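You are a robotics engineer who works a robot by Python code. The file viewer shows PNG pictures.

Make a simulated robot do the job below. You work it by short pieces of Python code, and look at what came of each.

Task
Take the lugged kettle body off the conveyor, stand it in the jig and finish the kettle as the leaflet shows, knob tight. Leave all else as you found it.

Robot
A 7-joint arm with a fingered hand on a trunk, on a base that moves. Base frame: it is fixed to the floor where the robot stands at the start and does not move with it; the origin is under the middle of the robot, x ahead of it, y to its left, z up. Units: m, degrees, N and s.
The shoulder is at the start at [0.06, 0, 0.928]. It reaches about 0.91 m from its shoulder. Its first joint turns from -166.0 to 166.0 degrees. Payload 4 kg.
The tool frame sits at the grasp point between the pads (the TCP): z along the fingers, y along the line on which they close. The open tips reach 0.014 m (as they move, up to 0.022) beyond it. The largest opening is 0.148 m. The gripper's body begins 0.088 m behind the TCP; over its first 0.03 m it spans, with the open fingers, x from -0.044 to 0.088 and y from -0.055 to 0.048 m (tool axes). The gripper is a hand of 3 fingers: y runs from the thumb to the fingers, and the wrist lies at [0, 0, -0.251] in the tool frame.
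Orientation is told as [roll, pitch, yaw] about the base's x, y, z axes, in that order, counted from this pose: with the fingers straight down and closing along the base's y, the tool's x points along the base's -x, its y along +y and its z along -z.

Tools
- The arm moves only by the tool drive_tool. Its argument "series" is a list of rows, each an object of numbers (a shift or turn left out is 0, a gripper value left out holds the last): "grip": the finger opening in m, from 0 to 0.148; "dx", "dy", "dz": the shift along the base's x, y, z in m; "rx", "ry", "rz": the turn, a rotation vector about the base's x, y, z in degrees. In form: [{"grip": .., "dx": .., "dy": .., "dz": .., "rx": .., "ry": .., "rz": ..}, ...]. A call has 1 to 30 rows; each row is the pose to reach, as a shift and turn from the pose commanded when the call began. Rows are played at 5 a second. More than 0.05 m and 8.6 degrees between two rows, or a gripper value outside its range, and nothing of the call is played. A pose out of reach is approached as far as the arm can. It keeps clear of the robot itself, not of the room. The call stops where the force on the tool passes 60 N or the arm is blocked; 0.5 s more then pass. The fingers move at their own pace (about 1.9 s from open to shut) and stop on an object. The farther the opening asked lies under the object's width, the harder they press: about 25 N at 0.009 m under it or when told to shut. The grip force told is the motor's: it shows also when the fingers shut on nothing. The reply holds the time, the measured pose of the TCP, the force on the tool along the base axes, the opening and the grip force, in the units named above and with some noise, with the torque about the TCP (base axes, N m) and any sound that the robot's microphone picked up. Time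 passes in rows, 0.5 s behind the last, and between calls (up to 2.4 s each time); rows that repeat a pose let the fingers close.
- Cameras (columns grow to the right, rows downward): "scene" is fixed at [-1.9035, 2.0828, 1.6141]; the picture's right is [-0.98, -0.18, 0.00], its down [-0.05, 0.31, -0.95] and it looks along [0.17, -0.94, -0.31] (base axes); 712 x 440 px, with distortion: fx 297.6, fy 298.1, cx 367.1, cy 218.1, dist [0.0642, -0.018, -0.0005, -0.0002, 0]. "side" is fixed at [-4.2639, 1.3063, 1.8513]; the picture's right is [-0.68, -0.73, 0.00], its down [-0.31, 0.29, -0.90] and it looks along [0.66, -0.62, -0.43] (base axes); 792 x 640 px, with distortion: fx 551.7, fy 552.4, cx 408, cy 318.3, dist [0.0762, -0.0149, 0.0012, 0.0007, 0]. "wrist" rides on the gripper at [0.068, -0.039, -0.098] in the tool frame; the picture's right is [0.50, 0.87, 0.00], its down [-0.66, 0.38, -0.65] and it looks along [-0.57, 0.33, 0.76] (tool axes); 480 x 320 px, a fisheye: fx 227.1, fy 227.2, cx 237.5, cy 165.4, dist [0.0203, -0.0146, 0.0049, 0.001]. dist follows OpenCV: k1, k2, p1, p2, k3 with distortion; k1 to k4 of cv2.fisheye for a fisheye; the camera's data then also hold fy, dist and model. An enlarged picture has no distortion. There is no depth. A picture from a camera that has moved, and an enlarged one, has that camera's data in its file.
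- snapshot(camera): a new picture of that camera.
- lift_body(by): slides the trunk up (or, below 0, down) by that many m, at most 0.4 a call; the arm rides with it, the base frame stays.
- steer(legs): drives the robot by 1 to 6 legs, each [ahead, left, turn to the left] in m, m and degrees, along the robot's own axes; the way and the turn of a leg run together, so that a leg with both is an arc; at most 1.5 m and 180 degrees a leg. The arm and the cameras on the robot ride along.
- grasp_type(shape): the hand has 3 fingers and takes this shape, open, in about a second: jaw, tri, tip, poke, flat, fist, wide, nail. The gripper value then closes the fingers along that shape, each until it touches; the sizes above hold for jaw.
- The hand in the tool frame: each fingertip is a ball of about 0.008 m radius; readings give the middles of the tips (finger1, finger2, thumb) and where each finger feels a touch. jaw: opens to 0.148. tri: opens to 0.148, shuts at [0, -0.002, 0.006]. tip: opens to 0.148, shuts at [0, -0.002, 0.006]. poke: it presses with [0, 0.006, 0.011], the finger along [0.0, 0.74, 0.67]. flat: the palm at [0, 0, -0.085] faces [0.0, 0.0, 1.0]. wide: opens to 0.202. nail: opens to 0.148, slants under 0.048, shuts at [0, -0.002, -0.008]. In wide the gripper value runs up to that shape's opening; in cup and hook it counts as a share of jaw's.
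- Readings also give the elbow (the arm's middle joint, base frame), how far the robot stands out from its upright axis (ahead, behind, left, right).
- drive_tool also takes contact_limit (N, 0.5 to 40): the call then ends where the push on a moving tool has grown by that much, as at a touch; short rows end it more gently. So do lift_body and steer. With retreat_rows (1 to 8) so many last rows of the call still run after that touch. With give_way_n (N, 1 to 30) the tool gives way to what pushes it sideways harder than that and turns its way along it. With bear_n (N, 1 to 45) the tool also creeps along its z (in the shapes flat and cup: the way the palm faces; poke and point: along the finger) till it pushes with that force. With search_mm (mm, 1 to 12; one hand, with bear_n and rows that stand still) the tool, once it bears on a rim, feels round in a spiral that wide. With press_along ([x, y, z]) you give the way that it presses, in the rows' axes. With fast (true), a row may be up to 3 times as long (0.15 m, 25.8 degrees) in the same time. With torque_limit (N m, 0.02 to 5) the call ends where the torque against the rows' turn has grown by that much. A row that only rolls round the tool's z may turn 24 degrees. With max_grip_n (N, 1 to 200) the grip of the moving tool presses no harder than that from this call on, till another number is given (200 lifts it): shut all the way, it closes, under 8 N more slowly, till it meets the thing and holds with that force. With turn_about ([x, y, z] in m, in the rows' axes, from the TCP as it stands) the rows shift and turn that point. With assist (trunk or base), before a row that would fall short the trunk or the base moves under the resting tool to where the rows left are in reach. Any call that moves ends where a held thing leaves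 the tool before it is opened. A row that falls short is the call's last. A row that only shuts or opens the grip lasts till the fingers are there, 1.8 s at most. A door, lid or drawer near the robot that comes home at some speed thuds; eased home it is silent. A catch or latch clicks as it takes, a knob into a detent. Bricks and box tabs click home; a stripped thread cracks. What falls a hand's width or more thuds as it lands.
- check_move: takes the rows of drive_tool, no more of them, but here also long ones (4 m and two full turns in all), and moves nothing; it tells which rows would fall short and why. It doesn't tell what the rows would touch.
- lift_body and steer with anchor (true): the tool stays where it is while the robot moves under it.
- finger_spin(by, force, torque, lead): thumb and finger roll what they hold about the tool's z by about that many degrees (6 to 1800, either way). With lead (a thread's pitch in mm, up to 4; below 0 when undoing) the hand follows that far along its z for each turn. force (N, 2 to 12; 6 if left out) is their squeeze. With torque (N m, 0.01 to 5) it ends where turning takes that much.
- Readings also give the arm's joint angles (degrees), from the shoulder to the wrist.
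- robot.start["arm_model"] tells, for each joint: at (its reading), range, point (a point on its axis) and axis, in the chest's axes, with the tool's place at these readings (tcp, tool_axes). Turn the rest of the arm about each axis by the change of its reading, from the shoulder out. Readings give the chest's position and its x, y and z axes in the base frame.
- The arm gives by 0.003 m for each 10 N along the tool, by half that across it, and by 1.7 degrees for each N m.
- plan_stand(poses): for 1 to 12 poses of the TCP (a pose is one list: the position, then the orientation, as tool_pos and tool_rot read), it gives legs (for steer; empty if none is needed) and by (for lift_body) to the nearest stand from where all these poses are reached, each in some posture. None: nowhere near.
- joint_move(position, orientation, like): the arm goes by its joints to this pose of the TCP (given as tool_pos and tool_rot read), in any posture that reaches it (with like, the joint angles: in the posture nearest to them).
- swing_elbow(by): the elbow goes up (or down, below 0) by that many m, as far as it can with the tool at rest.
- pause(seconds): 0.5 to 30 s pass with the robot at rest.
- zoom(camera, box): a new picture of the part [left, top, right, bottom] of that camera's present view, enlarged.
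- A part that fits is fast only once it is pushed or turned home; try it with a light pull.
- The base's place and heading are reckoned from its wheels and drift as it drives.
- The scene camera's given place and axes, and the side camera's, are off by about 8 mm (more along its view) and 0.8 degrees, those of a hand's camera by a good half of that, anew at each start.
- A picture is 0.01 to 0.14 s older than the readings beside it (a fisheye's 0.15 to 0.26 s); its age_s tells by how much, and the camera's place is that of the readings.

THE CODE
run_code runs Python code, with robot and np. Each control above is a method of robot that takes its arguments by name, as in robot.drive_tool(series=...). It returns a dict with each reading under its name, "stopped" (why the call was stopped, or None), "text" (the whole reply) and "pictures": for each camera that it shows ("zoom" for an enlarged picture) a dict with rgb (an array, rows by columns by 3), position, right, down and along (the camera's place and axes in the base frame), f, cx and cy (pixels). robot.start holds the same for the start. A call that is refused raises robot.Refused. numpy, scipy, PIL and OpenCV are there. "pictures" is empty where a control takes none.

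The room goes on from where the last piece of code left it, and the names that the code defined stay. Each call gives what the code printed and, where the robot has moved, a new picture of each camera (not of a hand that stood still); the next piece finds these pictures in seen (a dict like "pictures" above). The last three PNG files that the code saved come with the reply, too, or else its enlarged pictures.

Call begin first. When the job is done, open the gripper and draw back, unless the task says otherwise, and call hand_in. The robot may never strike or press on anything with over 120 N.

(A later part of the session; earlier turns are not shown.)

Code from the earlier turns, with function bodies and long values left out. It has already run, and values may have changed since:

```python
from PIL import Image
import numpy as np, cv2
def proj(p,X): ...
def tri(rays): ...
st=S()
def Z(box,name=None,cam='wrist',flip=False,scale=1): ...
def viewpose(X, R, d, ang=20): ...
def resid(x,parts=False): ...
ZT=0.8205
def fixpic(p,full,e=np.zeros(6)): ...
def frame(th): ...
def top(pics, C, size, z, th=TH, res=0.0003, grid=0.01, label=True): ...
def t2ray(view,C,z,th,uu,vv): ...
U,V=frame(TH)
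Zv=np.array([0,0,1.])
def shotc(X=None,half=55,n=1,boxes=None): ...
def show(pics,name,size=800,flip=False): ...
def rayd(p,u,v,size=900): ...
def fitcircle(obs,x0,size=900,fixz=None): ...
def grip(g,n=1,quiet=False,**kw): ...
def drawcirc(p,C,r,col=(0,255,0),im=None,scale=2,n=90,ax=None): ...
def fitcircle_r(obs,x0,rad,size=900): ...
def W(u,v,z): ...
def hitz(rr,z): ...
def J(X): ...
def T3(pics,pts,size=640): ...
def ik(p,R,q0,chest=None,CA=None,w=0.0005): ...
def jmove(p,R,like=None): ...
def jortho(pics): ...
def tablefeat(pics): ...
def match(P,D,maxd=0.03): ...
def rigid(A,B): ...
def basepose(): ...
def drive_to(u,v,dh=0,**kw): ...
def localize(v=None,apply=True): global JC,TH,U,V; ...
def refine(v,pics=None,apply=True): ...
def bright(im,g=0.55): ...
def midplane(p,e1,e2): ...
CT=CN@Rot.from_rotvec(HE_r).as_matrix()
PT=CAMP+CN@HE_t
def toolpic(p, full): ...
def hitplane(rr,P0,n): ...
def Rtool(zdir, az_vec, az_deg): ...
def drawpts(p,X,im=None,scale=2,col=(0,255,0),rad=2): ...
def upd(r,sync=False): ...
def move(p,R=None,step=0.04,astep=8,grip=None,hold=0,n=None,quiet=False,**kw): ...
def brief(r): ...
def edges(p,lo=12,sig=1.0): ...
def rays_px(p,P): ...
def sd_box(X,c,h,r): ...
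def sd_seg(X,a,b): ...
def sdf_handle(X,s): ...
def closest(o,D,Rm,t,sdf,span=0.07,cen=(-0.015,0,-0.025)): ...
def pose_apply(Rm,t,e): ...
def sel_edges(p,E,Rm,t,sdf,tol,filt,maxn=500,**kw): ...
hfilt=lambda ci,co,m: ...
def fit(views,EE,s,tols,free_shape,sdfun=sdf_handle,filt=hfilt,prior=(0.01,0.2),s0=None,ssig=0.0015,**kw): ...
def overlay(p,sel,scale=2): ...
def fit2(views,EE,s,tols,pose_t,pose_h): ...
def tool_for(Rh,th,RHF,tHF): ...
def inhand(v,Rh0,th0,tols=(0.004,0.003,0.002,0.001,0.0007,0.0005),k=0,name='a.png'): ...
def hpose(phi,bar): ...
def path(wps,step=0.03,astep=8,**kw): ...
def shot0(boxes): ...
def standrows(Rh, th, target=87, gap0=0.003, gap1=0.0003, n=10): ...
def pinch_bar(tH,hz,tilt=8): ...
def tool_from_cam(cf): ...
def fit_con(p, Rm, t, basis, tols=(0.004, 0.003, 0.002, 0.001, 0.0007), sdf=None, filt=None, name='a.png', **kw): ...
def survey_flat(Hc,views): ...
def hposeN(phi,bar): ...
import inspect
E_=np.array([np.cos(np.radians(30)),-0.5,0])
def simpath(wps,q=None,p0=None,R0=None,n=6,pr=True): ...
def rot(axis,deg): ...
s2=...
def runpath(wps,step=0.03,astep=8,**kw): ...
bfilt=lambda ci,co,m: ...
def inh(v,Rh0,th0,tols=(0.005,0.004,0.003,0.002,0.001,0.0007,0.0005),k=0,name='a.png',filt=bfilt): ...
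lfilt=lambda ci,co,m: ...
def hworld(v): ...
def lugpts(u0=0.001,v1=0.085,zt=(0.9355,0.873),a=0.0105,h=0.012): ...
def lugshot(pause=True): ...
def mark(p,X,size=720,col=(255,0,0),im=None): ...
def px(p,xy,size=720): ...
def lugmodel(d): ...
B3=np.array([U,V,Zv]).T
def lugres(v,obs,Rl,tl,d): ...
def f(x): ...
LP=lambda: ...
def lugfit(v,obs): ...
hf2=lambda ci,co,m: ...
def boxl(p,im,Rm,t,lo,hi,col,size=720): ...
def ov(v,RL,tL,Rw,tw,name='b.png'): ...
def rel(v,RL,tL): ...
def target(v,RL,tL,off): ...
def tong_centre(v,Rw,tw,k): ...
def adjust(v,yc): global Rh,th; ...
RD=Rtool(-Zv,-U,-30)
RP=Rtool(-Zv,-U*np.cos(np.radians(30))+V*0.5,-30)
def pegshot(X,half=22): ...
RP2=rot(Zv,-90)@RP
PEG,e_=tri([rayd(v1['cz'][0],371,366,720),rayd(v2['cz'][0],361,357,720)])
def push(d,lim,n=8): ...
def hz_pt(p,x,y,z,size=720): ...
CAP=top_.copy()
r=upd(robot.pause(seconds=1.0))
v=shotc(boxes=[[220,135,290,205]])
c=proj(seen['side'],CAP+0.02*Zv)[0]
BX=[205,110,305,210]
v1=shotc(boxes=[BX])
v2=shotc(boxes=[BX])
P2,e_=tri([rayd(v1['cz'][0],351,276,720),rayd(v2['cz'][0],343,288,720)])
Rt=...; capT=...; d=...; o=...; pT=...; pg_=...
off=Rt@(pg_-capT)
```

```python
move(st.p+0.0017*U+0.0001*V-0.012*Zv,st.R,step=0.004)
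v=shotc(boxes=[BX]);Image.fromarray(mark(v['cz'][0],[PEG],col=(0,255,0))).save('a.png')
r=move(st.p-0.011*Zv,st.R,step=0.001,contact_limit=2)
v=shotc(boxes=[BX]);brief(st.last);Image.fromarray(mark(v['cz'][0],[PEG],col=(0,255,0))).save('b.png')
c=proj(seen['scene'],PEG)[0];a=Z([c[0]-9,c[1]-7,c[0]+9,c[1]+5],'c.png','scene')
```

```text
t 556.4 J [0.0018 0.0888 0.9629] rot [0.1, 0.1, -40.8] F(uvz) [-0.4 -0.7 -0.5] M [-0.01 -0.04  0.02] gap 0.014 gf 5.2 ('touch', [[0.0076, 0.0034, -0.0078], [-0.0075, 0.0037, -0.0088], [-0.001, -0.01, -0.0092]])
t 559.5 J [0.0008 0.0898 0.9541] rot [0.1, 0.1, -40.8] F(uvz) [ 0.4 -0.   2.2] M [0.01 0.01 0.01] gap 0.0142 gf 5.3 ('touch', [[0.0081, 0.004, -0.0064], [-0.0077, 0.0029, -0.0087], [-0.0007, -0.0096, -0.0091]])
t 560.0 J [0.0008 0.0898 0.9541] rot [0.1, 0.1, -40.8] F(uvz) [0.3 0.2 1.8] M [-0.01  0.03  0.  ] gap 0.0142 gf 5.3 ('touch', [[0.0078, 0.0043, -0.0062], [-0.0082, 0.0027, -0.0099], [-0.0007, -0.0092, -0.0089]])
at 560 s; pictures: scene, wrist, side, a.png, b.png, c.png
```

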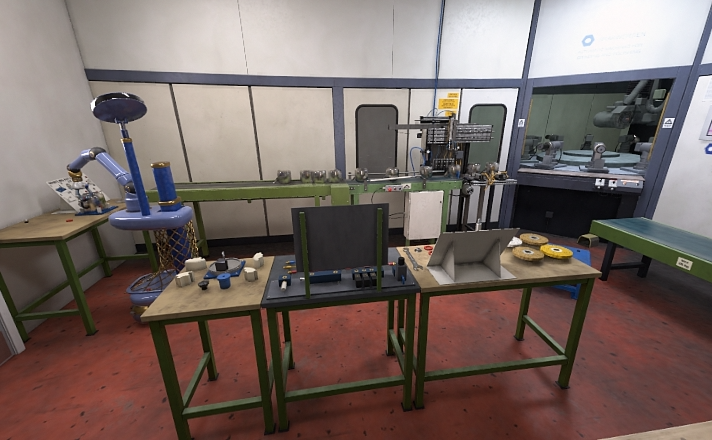

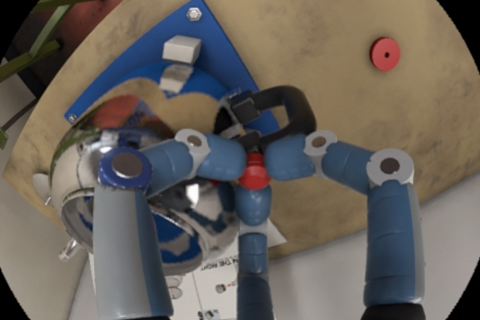

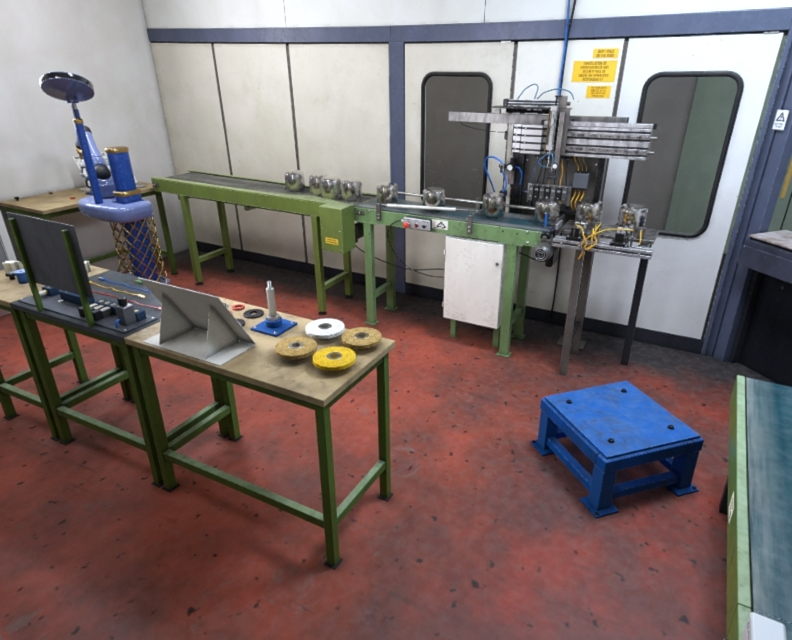

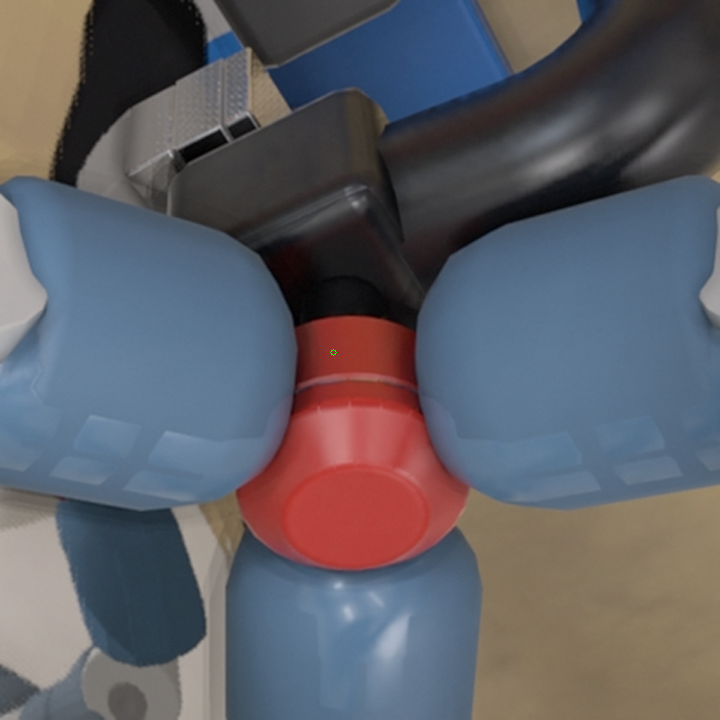

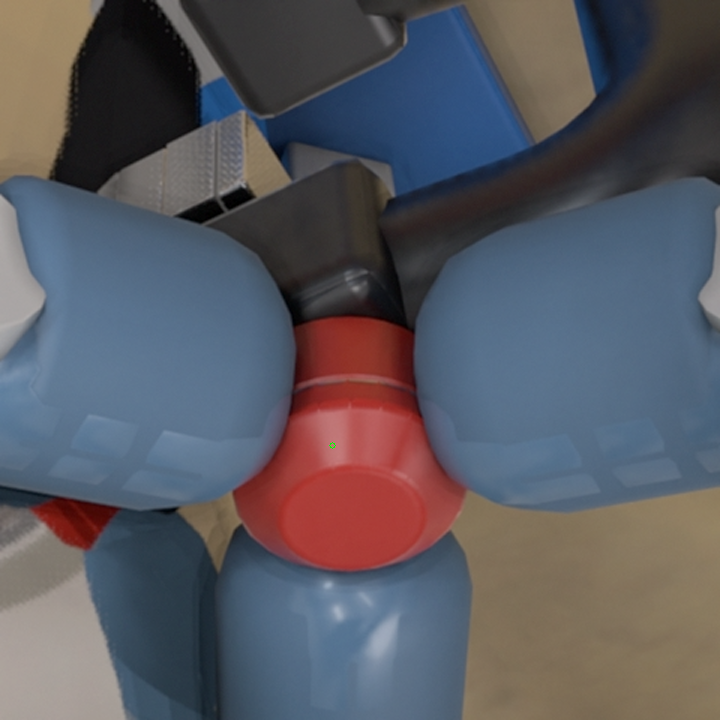

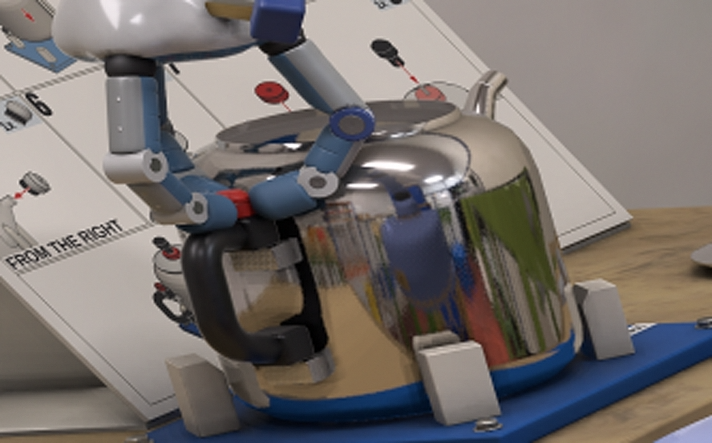

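```python
r=robot.drive_tool(series=[{'grip':0.018,'dz':0.0005},{'grip':0.026,'dz':0.0015},{'grip':0.026,'dz':0.0015}]);upd(r);st.p=st.p+0.0015*Zv;brief(r)
move(st.p+0.05*Zv,st.R,step=0.01)
v=pegshot(PEG);Image.fromarray(mark(v['cz'][0],[PEG])).save('a.png')
r=upd(robot.grasp_type(shape='jaw'));r=grip(0.0,n=2,max_grip_n=12)
pp=W(0.0005,0.0887,0.9655+0.015)
move(pp+0.006*Zv,RP,step=0.02)
r=move(pp-0.006*Zv,RP,step=0.002,contact_limit=3)
v=shotc(boxes=[[190,70,320,200]]);brief(st.last)
Image.fromarray(bright(v['z'][0]['rgb'],0.7)).resize((800,800),Image.LANCZOS).save('b.png')
c=proj(seen['scene'],PEG)[0];a=Z([c[0]-9,c[1]-7,c[0]+9,c[1]+5],'c.png','scene')
```

```text
t 561.1 J [0.0007 0.0897 0.9541] rot [0.0, 0.1, -40.8] F(uvz) [-0.4  0.3 -0.1] M [ 0.06 -0.04  0.01] gap 0.0251 gf 0.1 ('touch', [[0.0184, 0.0098, -0.0011], None, None])
t 562.8 J [0.0004 0.0901 1.0044] rot [0.1, 0.1, -40.8] F(uvz) [-0.6  0.8  0.1] M [-0.   -0.01  0.  ] gap 0.0265 gf 0.0
t 569.9 J [0.0005 0.0902 1.0041] rot [0.0, 0.1, -40.8] F(uvz) [0.1 0.  0.1] M [ 0.03 -0.02  0.01] gap 0.0 gf 0.7
[[0.0069, 0.0033, 0.0073], [-0.0063, 0.0044, 0.008], [-0.0004, -0.0094, 0.0055]] []
t 570.6 J [-0.0016  0.0878  0.9872] rot [0.1, 0.1, -40.8] F(uvz) [-0.3 -0.5  0.4] M [ 0.02 -0.01 -0.03] gap 0.0 gf 12.0
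t 572.0 J [-0.0002  0.0898  0.9824] rot [0.0, 0.1, -40.8] F(uvz) [-0.3 -0.5  1.1] M [-0.03  0.    0.  ] gap 0.0 gf 12.1
  >> ["stopped in row 4: the force on the tool changed by as much as was asked; the commanded pose now lies on the row's line, as far along as the tool got"]
t 572.5 J [-0.0003  0.0898  0.9824] rot [0.0, 0.1, -40.8] F(uvz) [ 0.7 -0.2  0.9] M [-0.01  0.01 -0.02] gap 0.0 gf 11.6
at 572 s; pictures: scene, wrist, side, a.png, b.png, c.png
```

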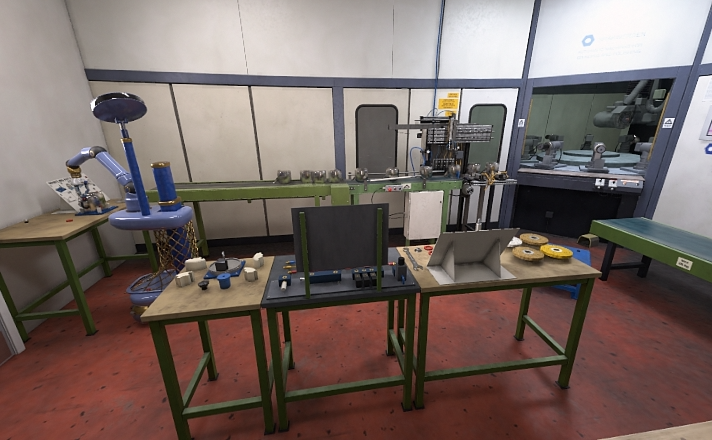

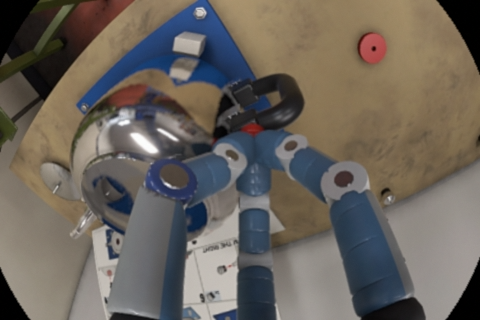

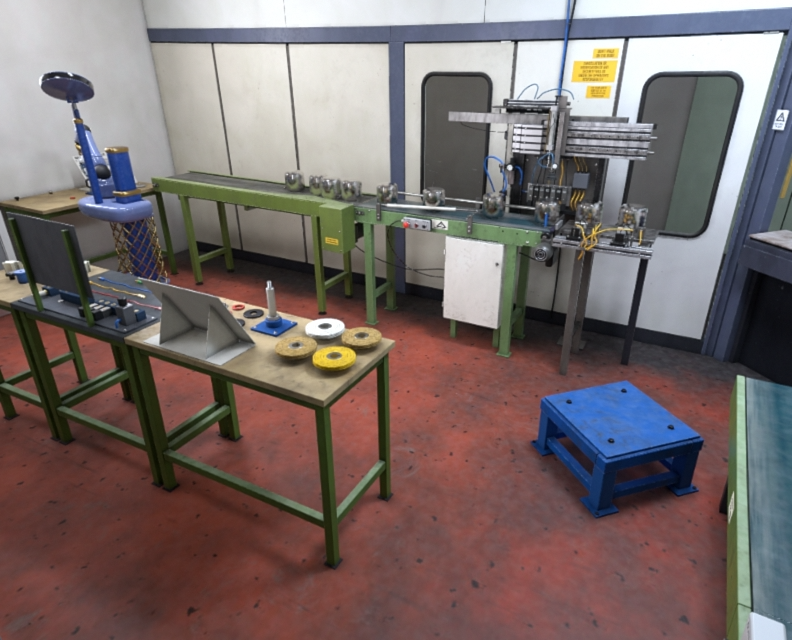

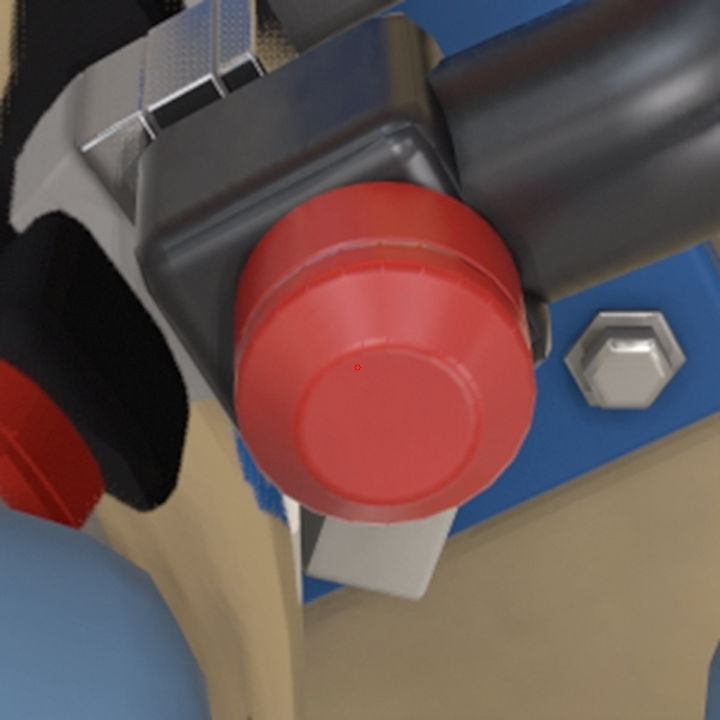

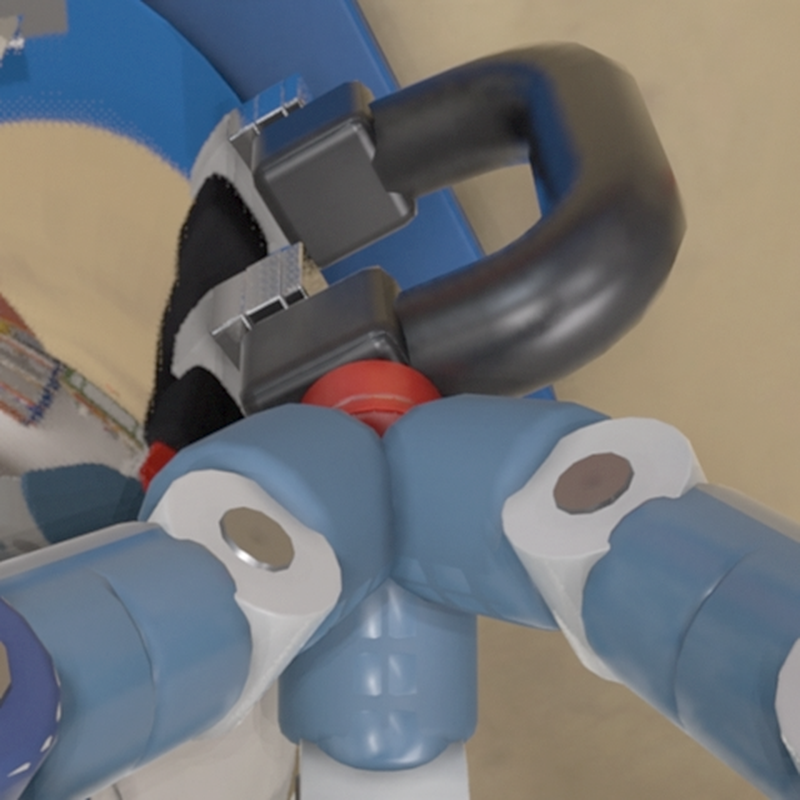

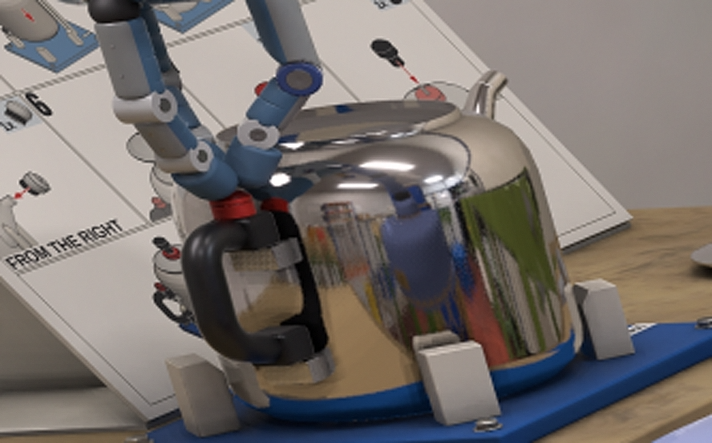

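```python
r=push(-0.007*Zv,8,n=9)
if 'snap' not in r['text'] and 'click' not in r['text']:
    r=push(-0.007*Zv,10,n=9)
a=Z([c[0]-9,c[1]-7,c[0]+9,c[1]+5],'c.png','scene')
```

```text
t 574.4 J [-0.0004  0.0898  0.9825] rot [0.2, -0.1, -40.9] F(uvz) [-1.1 -0.9  2.7] M [ 0.03 -0.02  0.  ] gap 0.0 gf 9.0
  >> ['heard: snap', "stopped in row 7: the force on the tool changed by as much as was asked; the commanded pose now lies on the row's line, as far along as the tool got"]
t 575.0 J [-0.0004  0.0897  0.9825] rot [0.1, -0.1, -40.9] F(uvz) [-0.2 -0.5  2.5] M [-0.03 -0.02 -0.02] gap 0.0 gf 11.8
[[0.0056, 0.0024, 0.0074], [-0.0049, 0.0029, 0.0066], [-0.0005, -0.0071, 0.0063]]
at 575 s; pictures: scene, wrist, side, c.png
```

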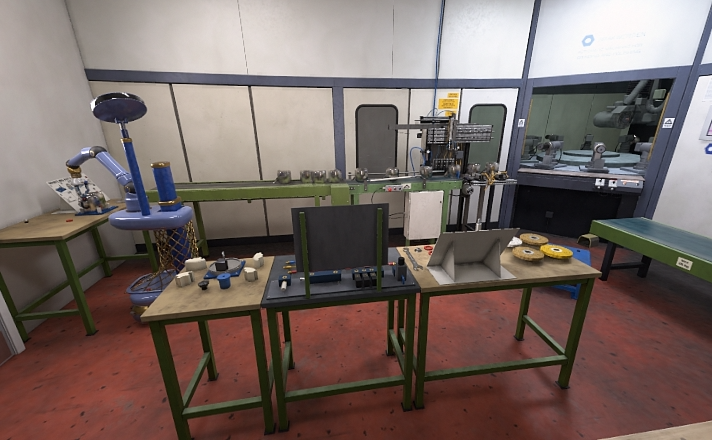

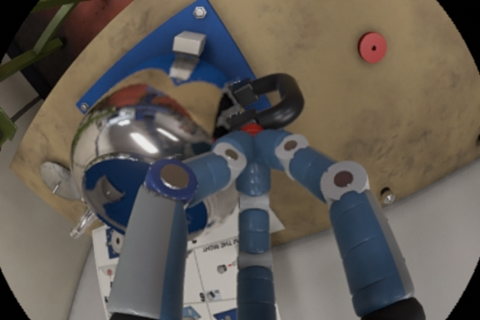

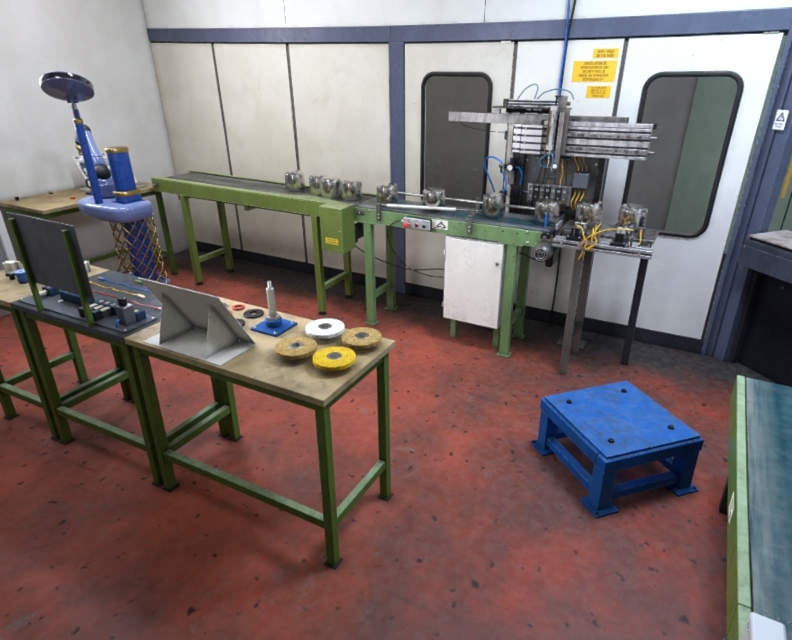

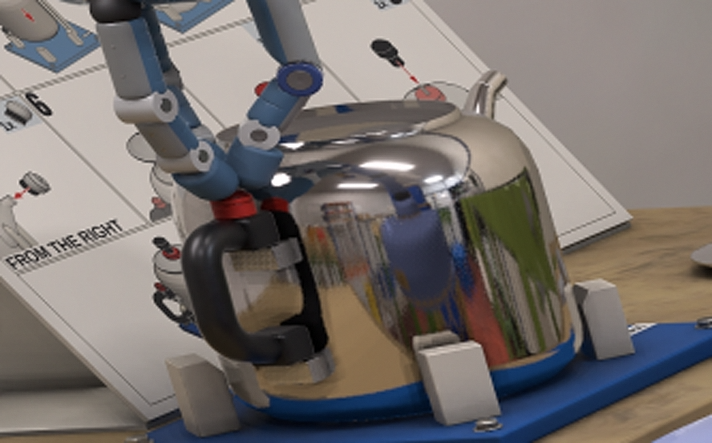

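```python
move(st.p+0.07*Zv,st.R,step=0.02)
r=upd(robot.grasp_type(shape='nail'));grip(0.09,quiet=True,max_grip_n=5)
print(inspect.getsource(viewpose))
SPT=W(0.001,-0.130,0.979)
Ra=rot(V,25)@RD   # camera looks nearly straight down
print(np.round((Ra@CT[:,2])@B3,2))
def campose(X,R,d,fwd=0.0):
    # put X at distance d on the ray that lies fwd degrees above the optical axis (toward picture top)
    a=R@(CT[:,2]*np.cos(np.radians(fwd))-CT[:,1]*np.sin(np.radians(fwd)))
    return X-a*d-R@PT
pa=campose(SPT,RD,0.17,12);print(J(pa))
runpath([(W(0,0.0,1.06),RD),(pa+0.02*Zv,RD),(pa,RD)])
s1=pegshot(SPT,40)
Rb=rot(V,-55)@RD;pb=campose(SPT,Rb,0.19,10);print(J(pb),np.round((Rb@CT[:,2])@B3,2))
runpath([(W(-0.07,-0.13,1.06),rot(V,-25)@RD),(pb,Rb)])
s2=pegshot(SPT,40);print(st.last['joint angles'])
Image.fromarray(np.hstack([mark(q['cz'][0],[SPT]) for q in (s1,s2)])).save('a.png')
```

```text
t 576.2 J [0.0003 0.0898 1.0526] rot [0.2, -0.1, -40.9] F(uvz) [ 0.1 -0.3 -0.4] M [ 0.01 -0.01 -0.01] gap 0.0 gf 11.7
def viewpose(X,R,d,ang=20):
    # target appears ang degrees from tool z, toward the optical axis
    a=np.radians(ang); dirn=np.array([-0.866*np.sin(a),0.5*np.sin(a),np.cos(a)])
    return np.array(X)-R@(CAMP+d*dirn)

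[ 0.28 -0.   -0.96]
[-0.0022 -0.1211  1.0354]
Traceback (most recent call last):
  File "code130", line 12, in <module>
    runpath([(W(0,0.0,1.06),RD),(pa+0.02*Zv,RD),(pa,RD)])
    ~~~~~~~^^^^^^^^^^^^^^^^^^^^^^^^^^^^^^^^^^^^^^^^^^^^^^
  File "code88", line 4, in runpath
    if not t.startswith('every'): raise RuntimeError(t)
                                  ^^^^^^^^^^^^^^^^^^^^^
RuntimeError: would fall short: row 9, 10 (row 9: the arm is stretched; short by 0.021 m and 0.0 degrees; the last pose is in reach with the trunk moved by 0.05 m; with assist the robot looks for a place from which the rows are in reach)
at 579 s; pictures: scene, wrist, side
```

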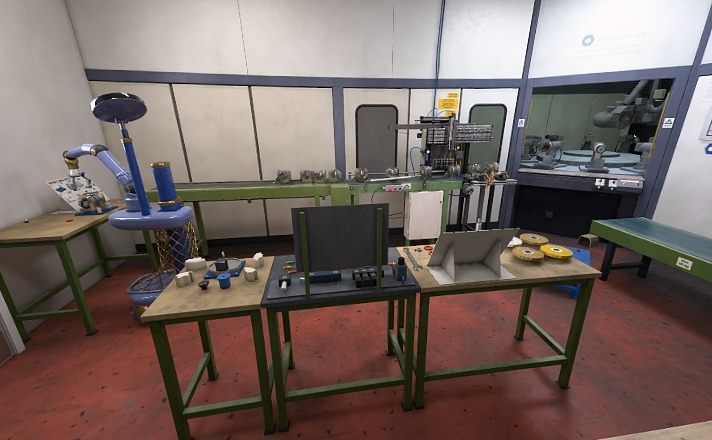

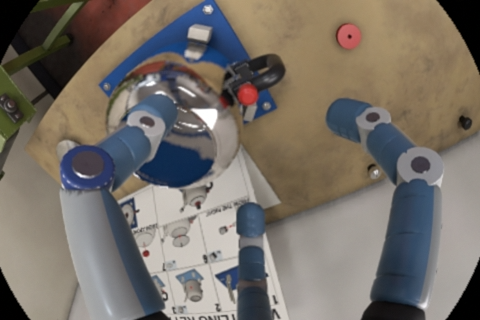

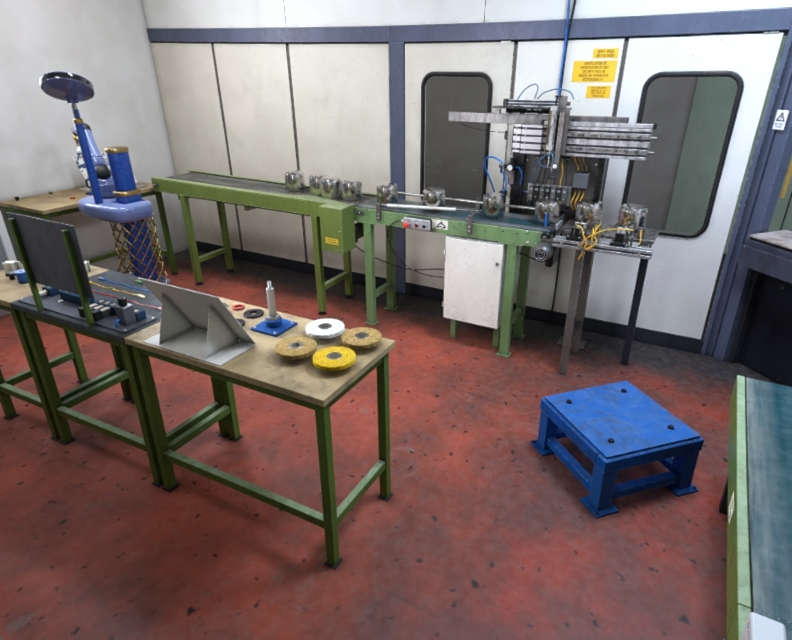

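```python
move(W(-0.10,0.30,1.08),RD)
drive_to(-0.44,0.04)
print(basepose())
```

```text
t 580.9 J [-0.1017  0.3008  1.0787] rot [0.2, 0.0, -10.9] F(uvz) [ 0.4 -0.   1.2] M [ 0.02  0.03 -0.01] gap 0.0906 gf 0.0
t 583.4 J [-0.0014  0.032   1.0795] rot [-0.1, 0.1, -10.8] F(uvz) [0.  0.6 0. ] M [-0.   -0.01 -0.02] gap 0.0906 gf 0.1
base (array([-0.4388,  0.0335]), np.float64(-0.10713245786312697))
(array([-0.4388,  0.0335]), np.float64(-0.10713245786312697))
at 583 s; pictures: scene, wrist, side
```

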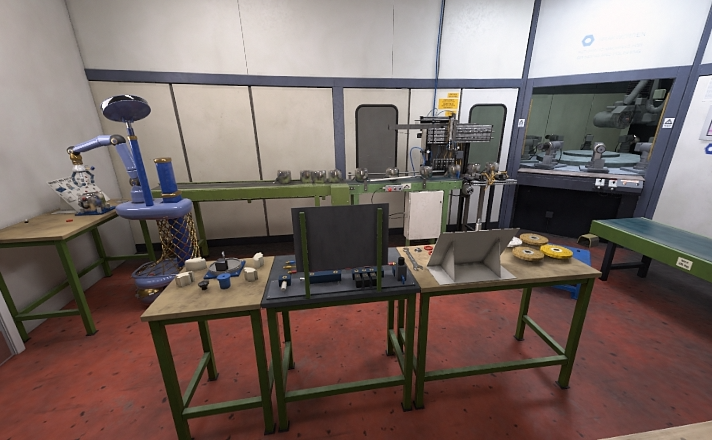

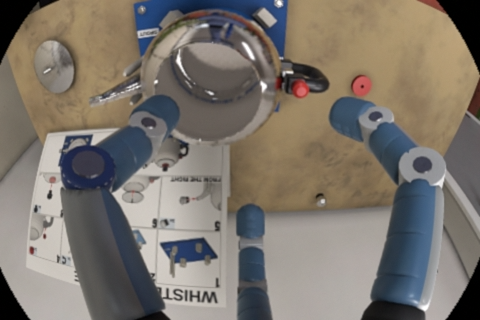

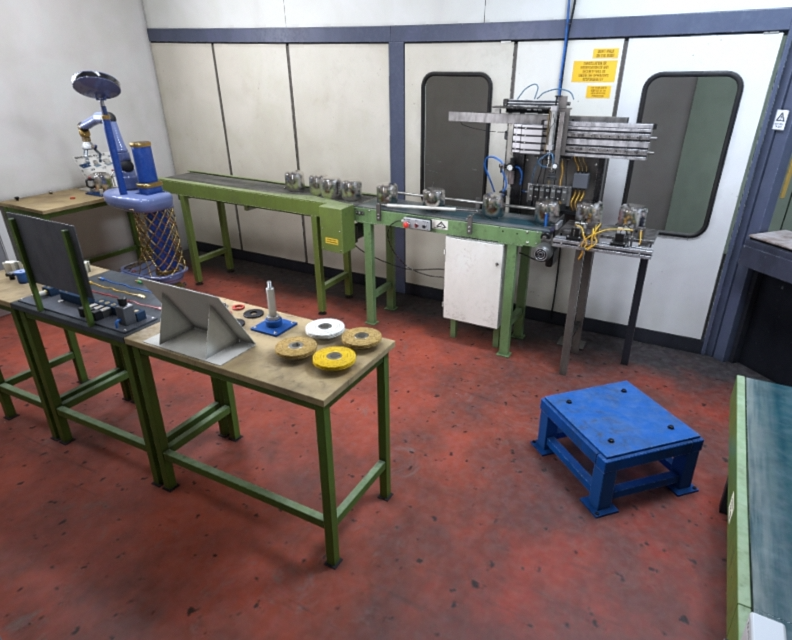

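```python
def reframe():
    global RD,RP,B3
    RD=Rtool(-Zv,-U,-30);RP=Rtool(-Zv,-U*np.cos(np.radians(30))+V*0.5,-30);B3=np.array([U,V,Zv]).T
runpath([(W(0.02,0.25,1.05),RD),(W(0.05,0.28,0.98),RD)])
localize();reframe();print(basepose())
SPT=W(0.001,-0.130,0.979)
pa=campose(SPT,RD,0.17,12)
runpath([(W(0,0.2,1.06),RD),(pa+0.025*Zv,RD),(pa,RD)])
s1=pegshot(SPT,40)
Rb=rot(V,-55)@RD;pb=campose(SPT,Rb,0.19,10);print(J(pb),np.round((Rb@CT[:,2])@B3,2))
Image.fromarray(mark(s1['cz'][0],[SPT])).save('a.png')
simpath([(W(-0.07,-0.13,1.06),rot(V,-25)@RD),(pb,Rb)])
```

```text
t 586.0 J [0.0485 0.2812 0.9819] rot [-0.2, 0.2, -10.8] F(uvz) [-0.4 -0.5 -0.9] M [0.   0.   0.02] gap 0.0906 gf 0.1
loc 1518 [0.2323 0.2967] [1.6182 3.9399] -0.04 1.0034
(array([-0.4375,  0.0381]), np.float64(-0.14670701308371292))
t 590.3 J [-0.004  -0.1193  1.0343] rot [0.0, 0.2, -10.8] F(uvz) [ 0.3 -0.2 -0.5] M [-0.03 -0.01  0.  ] gap 0.0906 gf 0.1
[-0.0675 -0.121   1.0043] [ 0.99 -0.    0.1 ]
[  23.  -13.  -14.  131.   18.   42. -108.] 0.0 elbow [-0.421   0.0445  1.4115] wrist [-0.176  -0.1301  1.2872]
[-46. -66. -74. 147. -74.  28. -43.] 28.18 elbow [-0.568  -0.2065  1.2192] wrist [-0.2491 -0.1628  1.1708]
at 591 s; pictures: scene, wrist, side, a.png
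```

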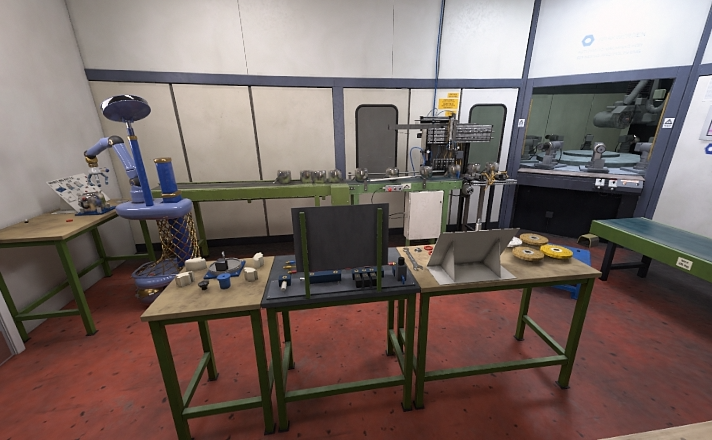

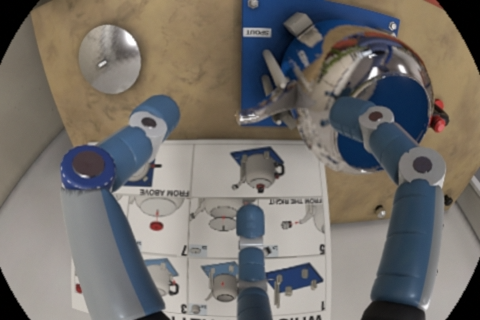

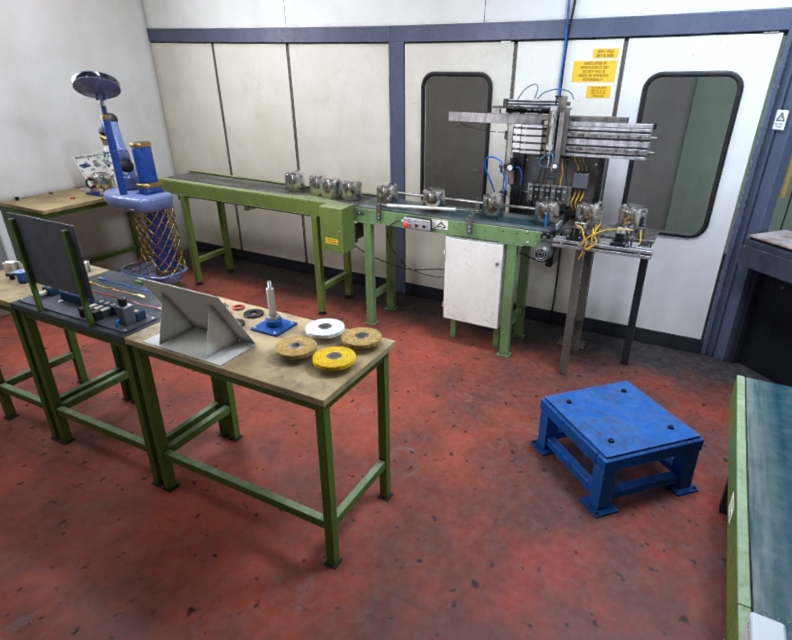

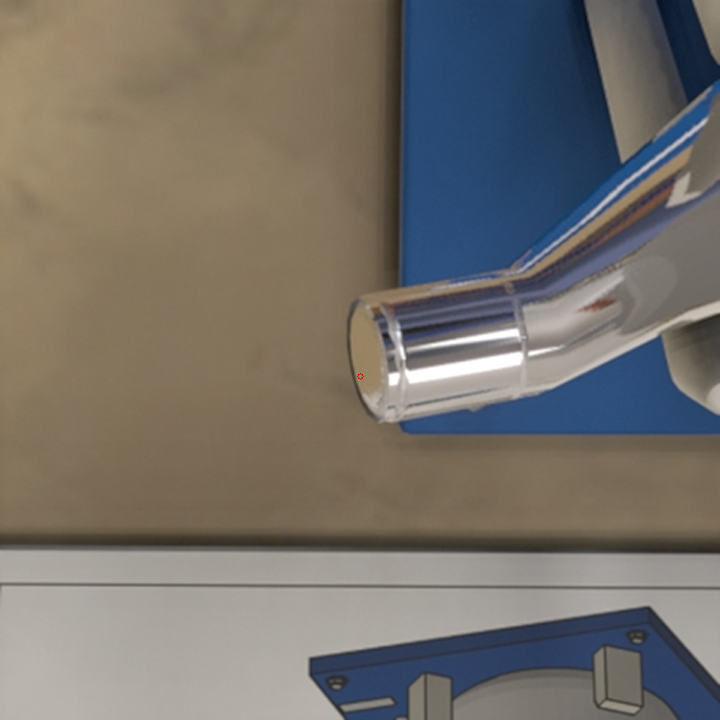

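```python
Rb=rot(Zv,-179)@RD;pb=campose(SPT,Rb,0.17,12)
runpath([(W(0,-0.13,1.05),rot(Zv,-90)@RD),(pb,Rb)],astep=8)
s2=pegshot(SPT,40);print(st.last['joint angles'])
Rc=rot(U,25)@rot(Zv,-270)@RD;pc=campose(SPT,Rc,0.17,12);print(J(pc),np.round(Rc[:,2]@B3,2),np.round((Rc@E_)@B3,2))
simpath([(W(0,-0.15,1.05),rot(Zv,-90)@RD),(W(0,-0.15,1.05),RD),(W(0,-0.16,1.05),rot(Zv,60)@RD),(pc,Rc)])
be=np.radians(22);AX=V*np.cos(be)-Zv*np.sin(be)
for nm,cd in (('-U',-U),('up',Zv),('+U',U)):
    Ri=Rtool(AX,cd,-30);print(nm)
    simpath([(W(0,-0.17,1.04),rot(U,-68)@Ri),(SPT-0.06*AX,Ri),(SPT-0.015*AX,Ri)],n=10)
Image.fromarray(np.hstack([mark(q['cz'][0],[SPT]) for q in (s1,s2)])).save('a.png')
```

```text
t 596.0 J [ 0.0034 -0.1387  1.0354] rot [0.1, -0.1, 169.7] F(uvz) [ 0.2 -0.4 -0.7] M [ 0.02  0.02 -0.01] gap 0.0906 gf 0.1
[2.5, 14.9, -25.8, 102.2, 7.1, 64.6, 88.4]
[-0.0079 -0.1567  1.0288] [ 0.    0.42 -0.91] [ 0.   -0.91 -0.42]
[ 14.  14. -15. 100.   4.  67.   1.] 0.0 elbow [-0.273   0.0007  1.3941] wrist [-0.     -0.1501  1.3007]
[ 23.  13.  -4. 100.   1.  67. -87.] 0.0 elbow [-0.2783 -0.0097  1.3945] wrist [ 0.     -0.1501  1.3007]
[  30.   14.    3.   99.   -1.   67. -146.] 0.0 elbow [-0.2791 -0.0203  1.3931] wrist [-0.     -0.1601  1.3007]
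[  78.   35.   57.   92.   -6.   78. -172.] 0.0 elbow [-0.3067 -0.1632  1.3383] wrist [-0.0079 -0.2627  1.256 ]
-U
[ 26.  15.  -2.  99.   1.  66. -89.] 0.0 elbow [-0.271  -0.02    1.3904] wrist [ 0.     -0.1701  1.2907]
[  54.   56.    7.   66.   37.  112. -110.] 0.0 elbow [-0.2005 -0.2024  1.2326] wrist [ 0.001  -0.4181  1.0953]
[  52.   52.    8.   77.   37.  105. -113.] 0.0 elbow [-0.1995 -0.1876  1.2521] wrist [ 0.001  -0.3764  1.0785]
up
[ 17.  16. -14.  99.   4.  66.  -2.] 0.0 elbow [-0.2641 -0.0077  1.3899] wrist [-0.     -0.1701  1.2907]
[ 49.  56.  -2.  66.  42. 115. -24.] 0.0 elbow [-0.1849 -0.1893  1.2333] wrist [ 0.0009 -0.4181  1.0953]
[ 46.  52.  -2.  77.  42. 108. -27.] 0.0 elbow [-0.1823 -0.1717  1.253 ] wrist [ 0.0009 -0.3764  1.0784]
+U
[  6.  17. -27.  99.   8.  66.  84.] 0.0 elbow [-0.2557  0.0063  1.3883] wrist [-0.0001 -0.1701  1.2907]
[ 48.  56.  -3.  66.  42. 115.  66.] 0.0 elbow [-0.1841 -0.1885  1.2334] wrist [ 0.0009 -0.4181  1.0953]
[ 46.  52.  -2.  77.  42. 108.  63.] 0.0 elbow [-0.1813 -0.1708  1.253 ] wrist [ 0.0009 -0.3764  1.0785]
at 596 s; pictures: scene, wrist, side, a.png
```

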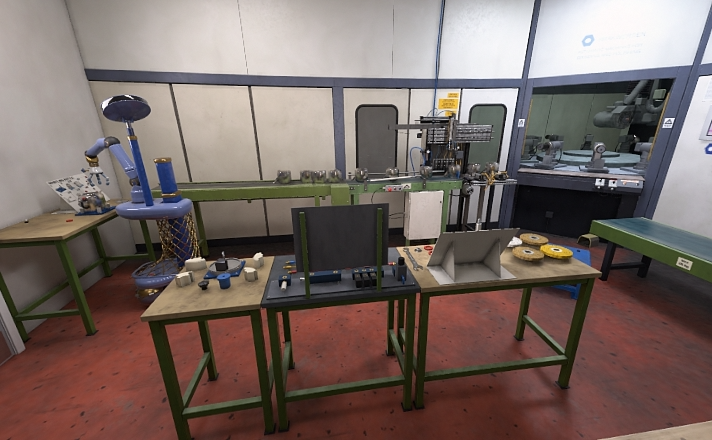

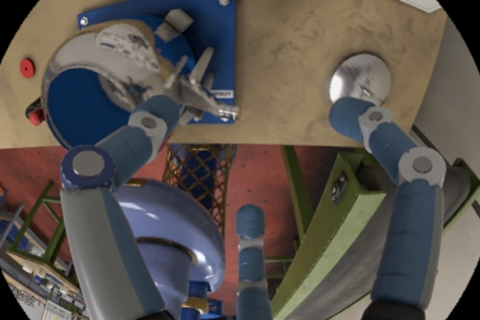

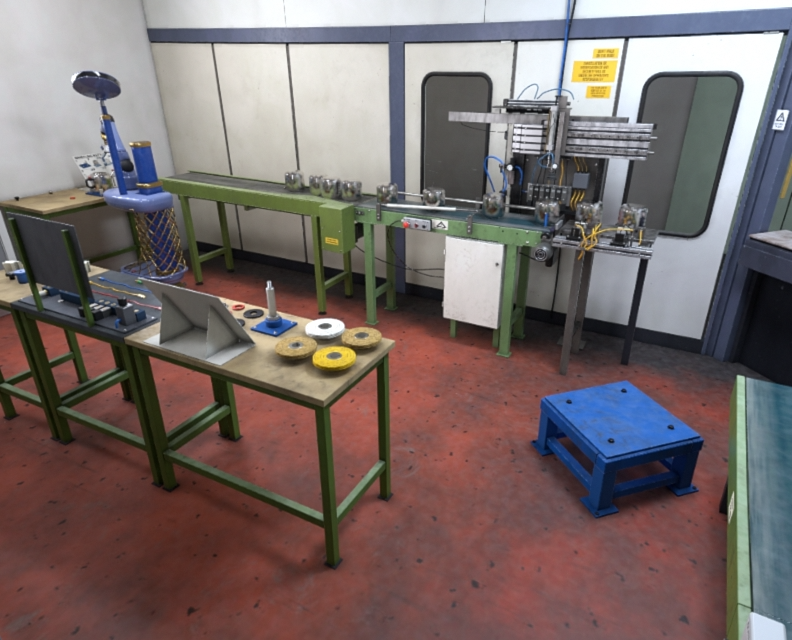

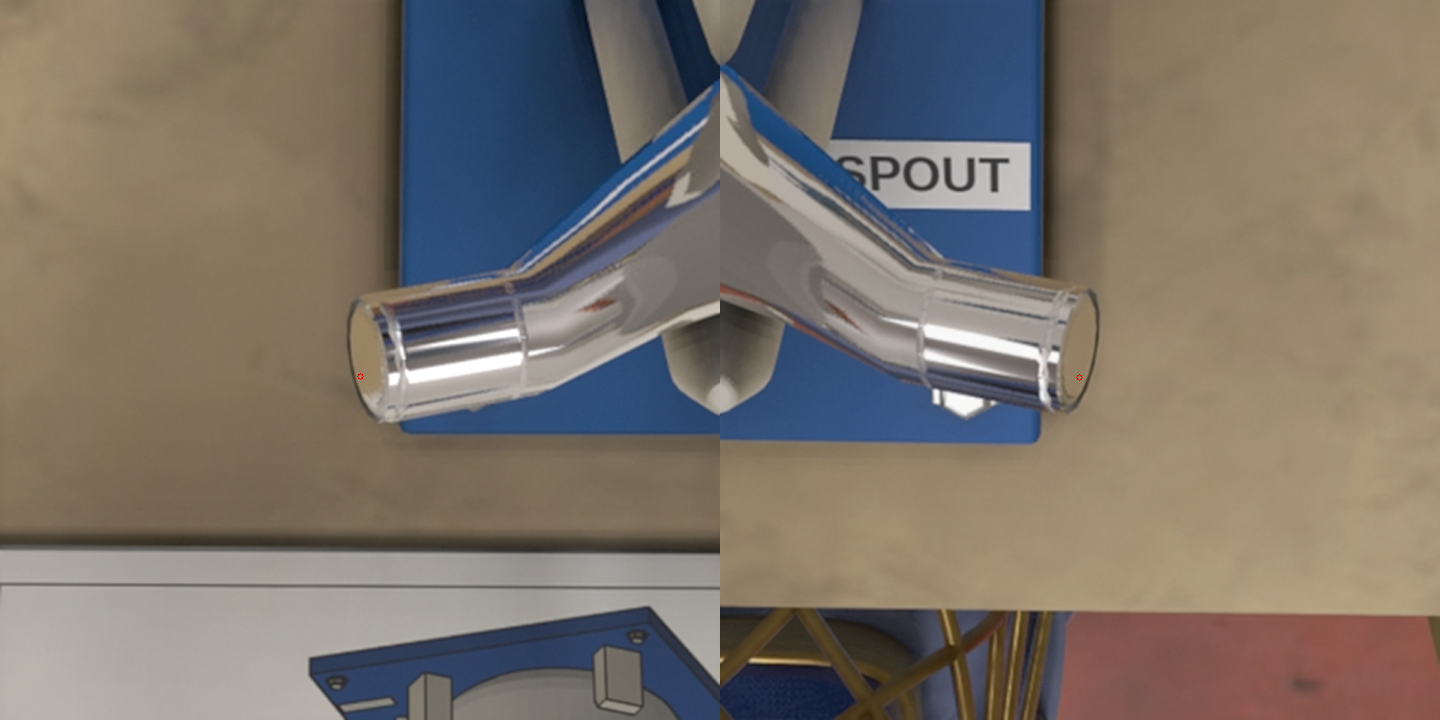

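```python
tipP,e_=tri([rayd(s1['cz'][0],368,360,720),rayd(s2['cz'][0],360,351,720)]);print(J(tipP),e_)
seam,e_=tri([rayd(s1['cz'][0],513,333,720),rayd(s2['cz'][0],214,322,720)]);print(J(seam),e_)
def nrm(p,a,b):
    n=np.cross(rayd(p,*a,720)[1],rayd(p,*b,720)[1]);return n/np.linalg.norm(n)
N=[nrm(s1['cz'][0],(372,293),(510,270)),nrm(s1['cz'][0],(392,420),(530,395)),nrm(s2['cz'][0],(222,258),(355,287)),nrm(s2['cz'][0],(198,385),(335,411))]
ax=np.linalg.svd(np.array(N))[2][-1];ax*=np.sign(ax@V);print(ax@B3,np.degrees(np.arcsin(-ax[2])),(seam-tipP)@B3,np.linalg.norm(seam-tipP))
print([round(abs((tipP-s['cz'][0]['position'])@n)*1000,2) for s,n in zip((s1,s1,s2,s2),N)])
SPJ=J(tipP);AXJ=ax@B3
runpath([(W(0,-0.1,1.07),rot(Zv,-90)@RD),(W(0,0.1,1.07),RD),(W(0.0,0.15,1.05),RD)],astep=8)
runpath([(W(0.12,0.22,0.98),rot(V,-20)@RD),(W(0.17,0.22,0.92),rot(V,-35)@RD)])
WH=W(0.32,0.226,ZT+0.014)
w1=pegshot(WH,22);Image.fromarray(mark(w1['cz'][0],[WH])).save('a.png')
c=proj(seen['side'],WH)[0];a=Z([c[0]-3,c[1]-2.5,c[0]+3,c[1]+2.5],'b.png','side')
```

```text
[ 0.0015 -0.1297  0.9753] [0.0003, 0.0003]
[ 0.0015 -0.1167  0.9703] [0.0003, 0.0003]
[ 0.0074  0.9364 -0.3509] 20.544137559783945 [-0.     0.013 -0.005] 0.013947114047503782
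[np.float64(5.54), np.float64(5.54), np.float64(5.27), np.float64(5.4)]
t 602.2 J [-0.0011  0.1493  1.0487] rot [0.1, -0.1, -10.8] F(uvz) [-0.1  0.8  0.5] M [-0.01 -0.03 -0.04] gap 0.0906 gf 0.1
t 604.5 J [0.167  0.2215 0.9182] rot [19.2, -29.6, -16.2] F(uvz) [-1.1 -0.1 -0.2] M [ 0.02 -0.01 -0.01] gap 0.0906 gf 0.0
at 605 s; pictures: scene, wrist, side, a.png, b.png
```

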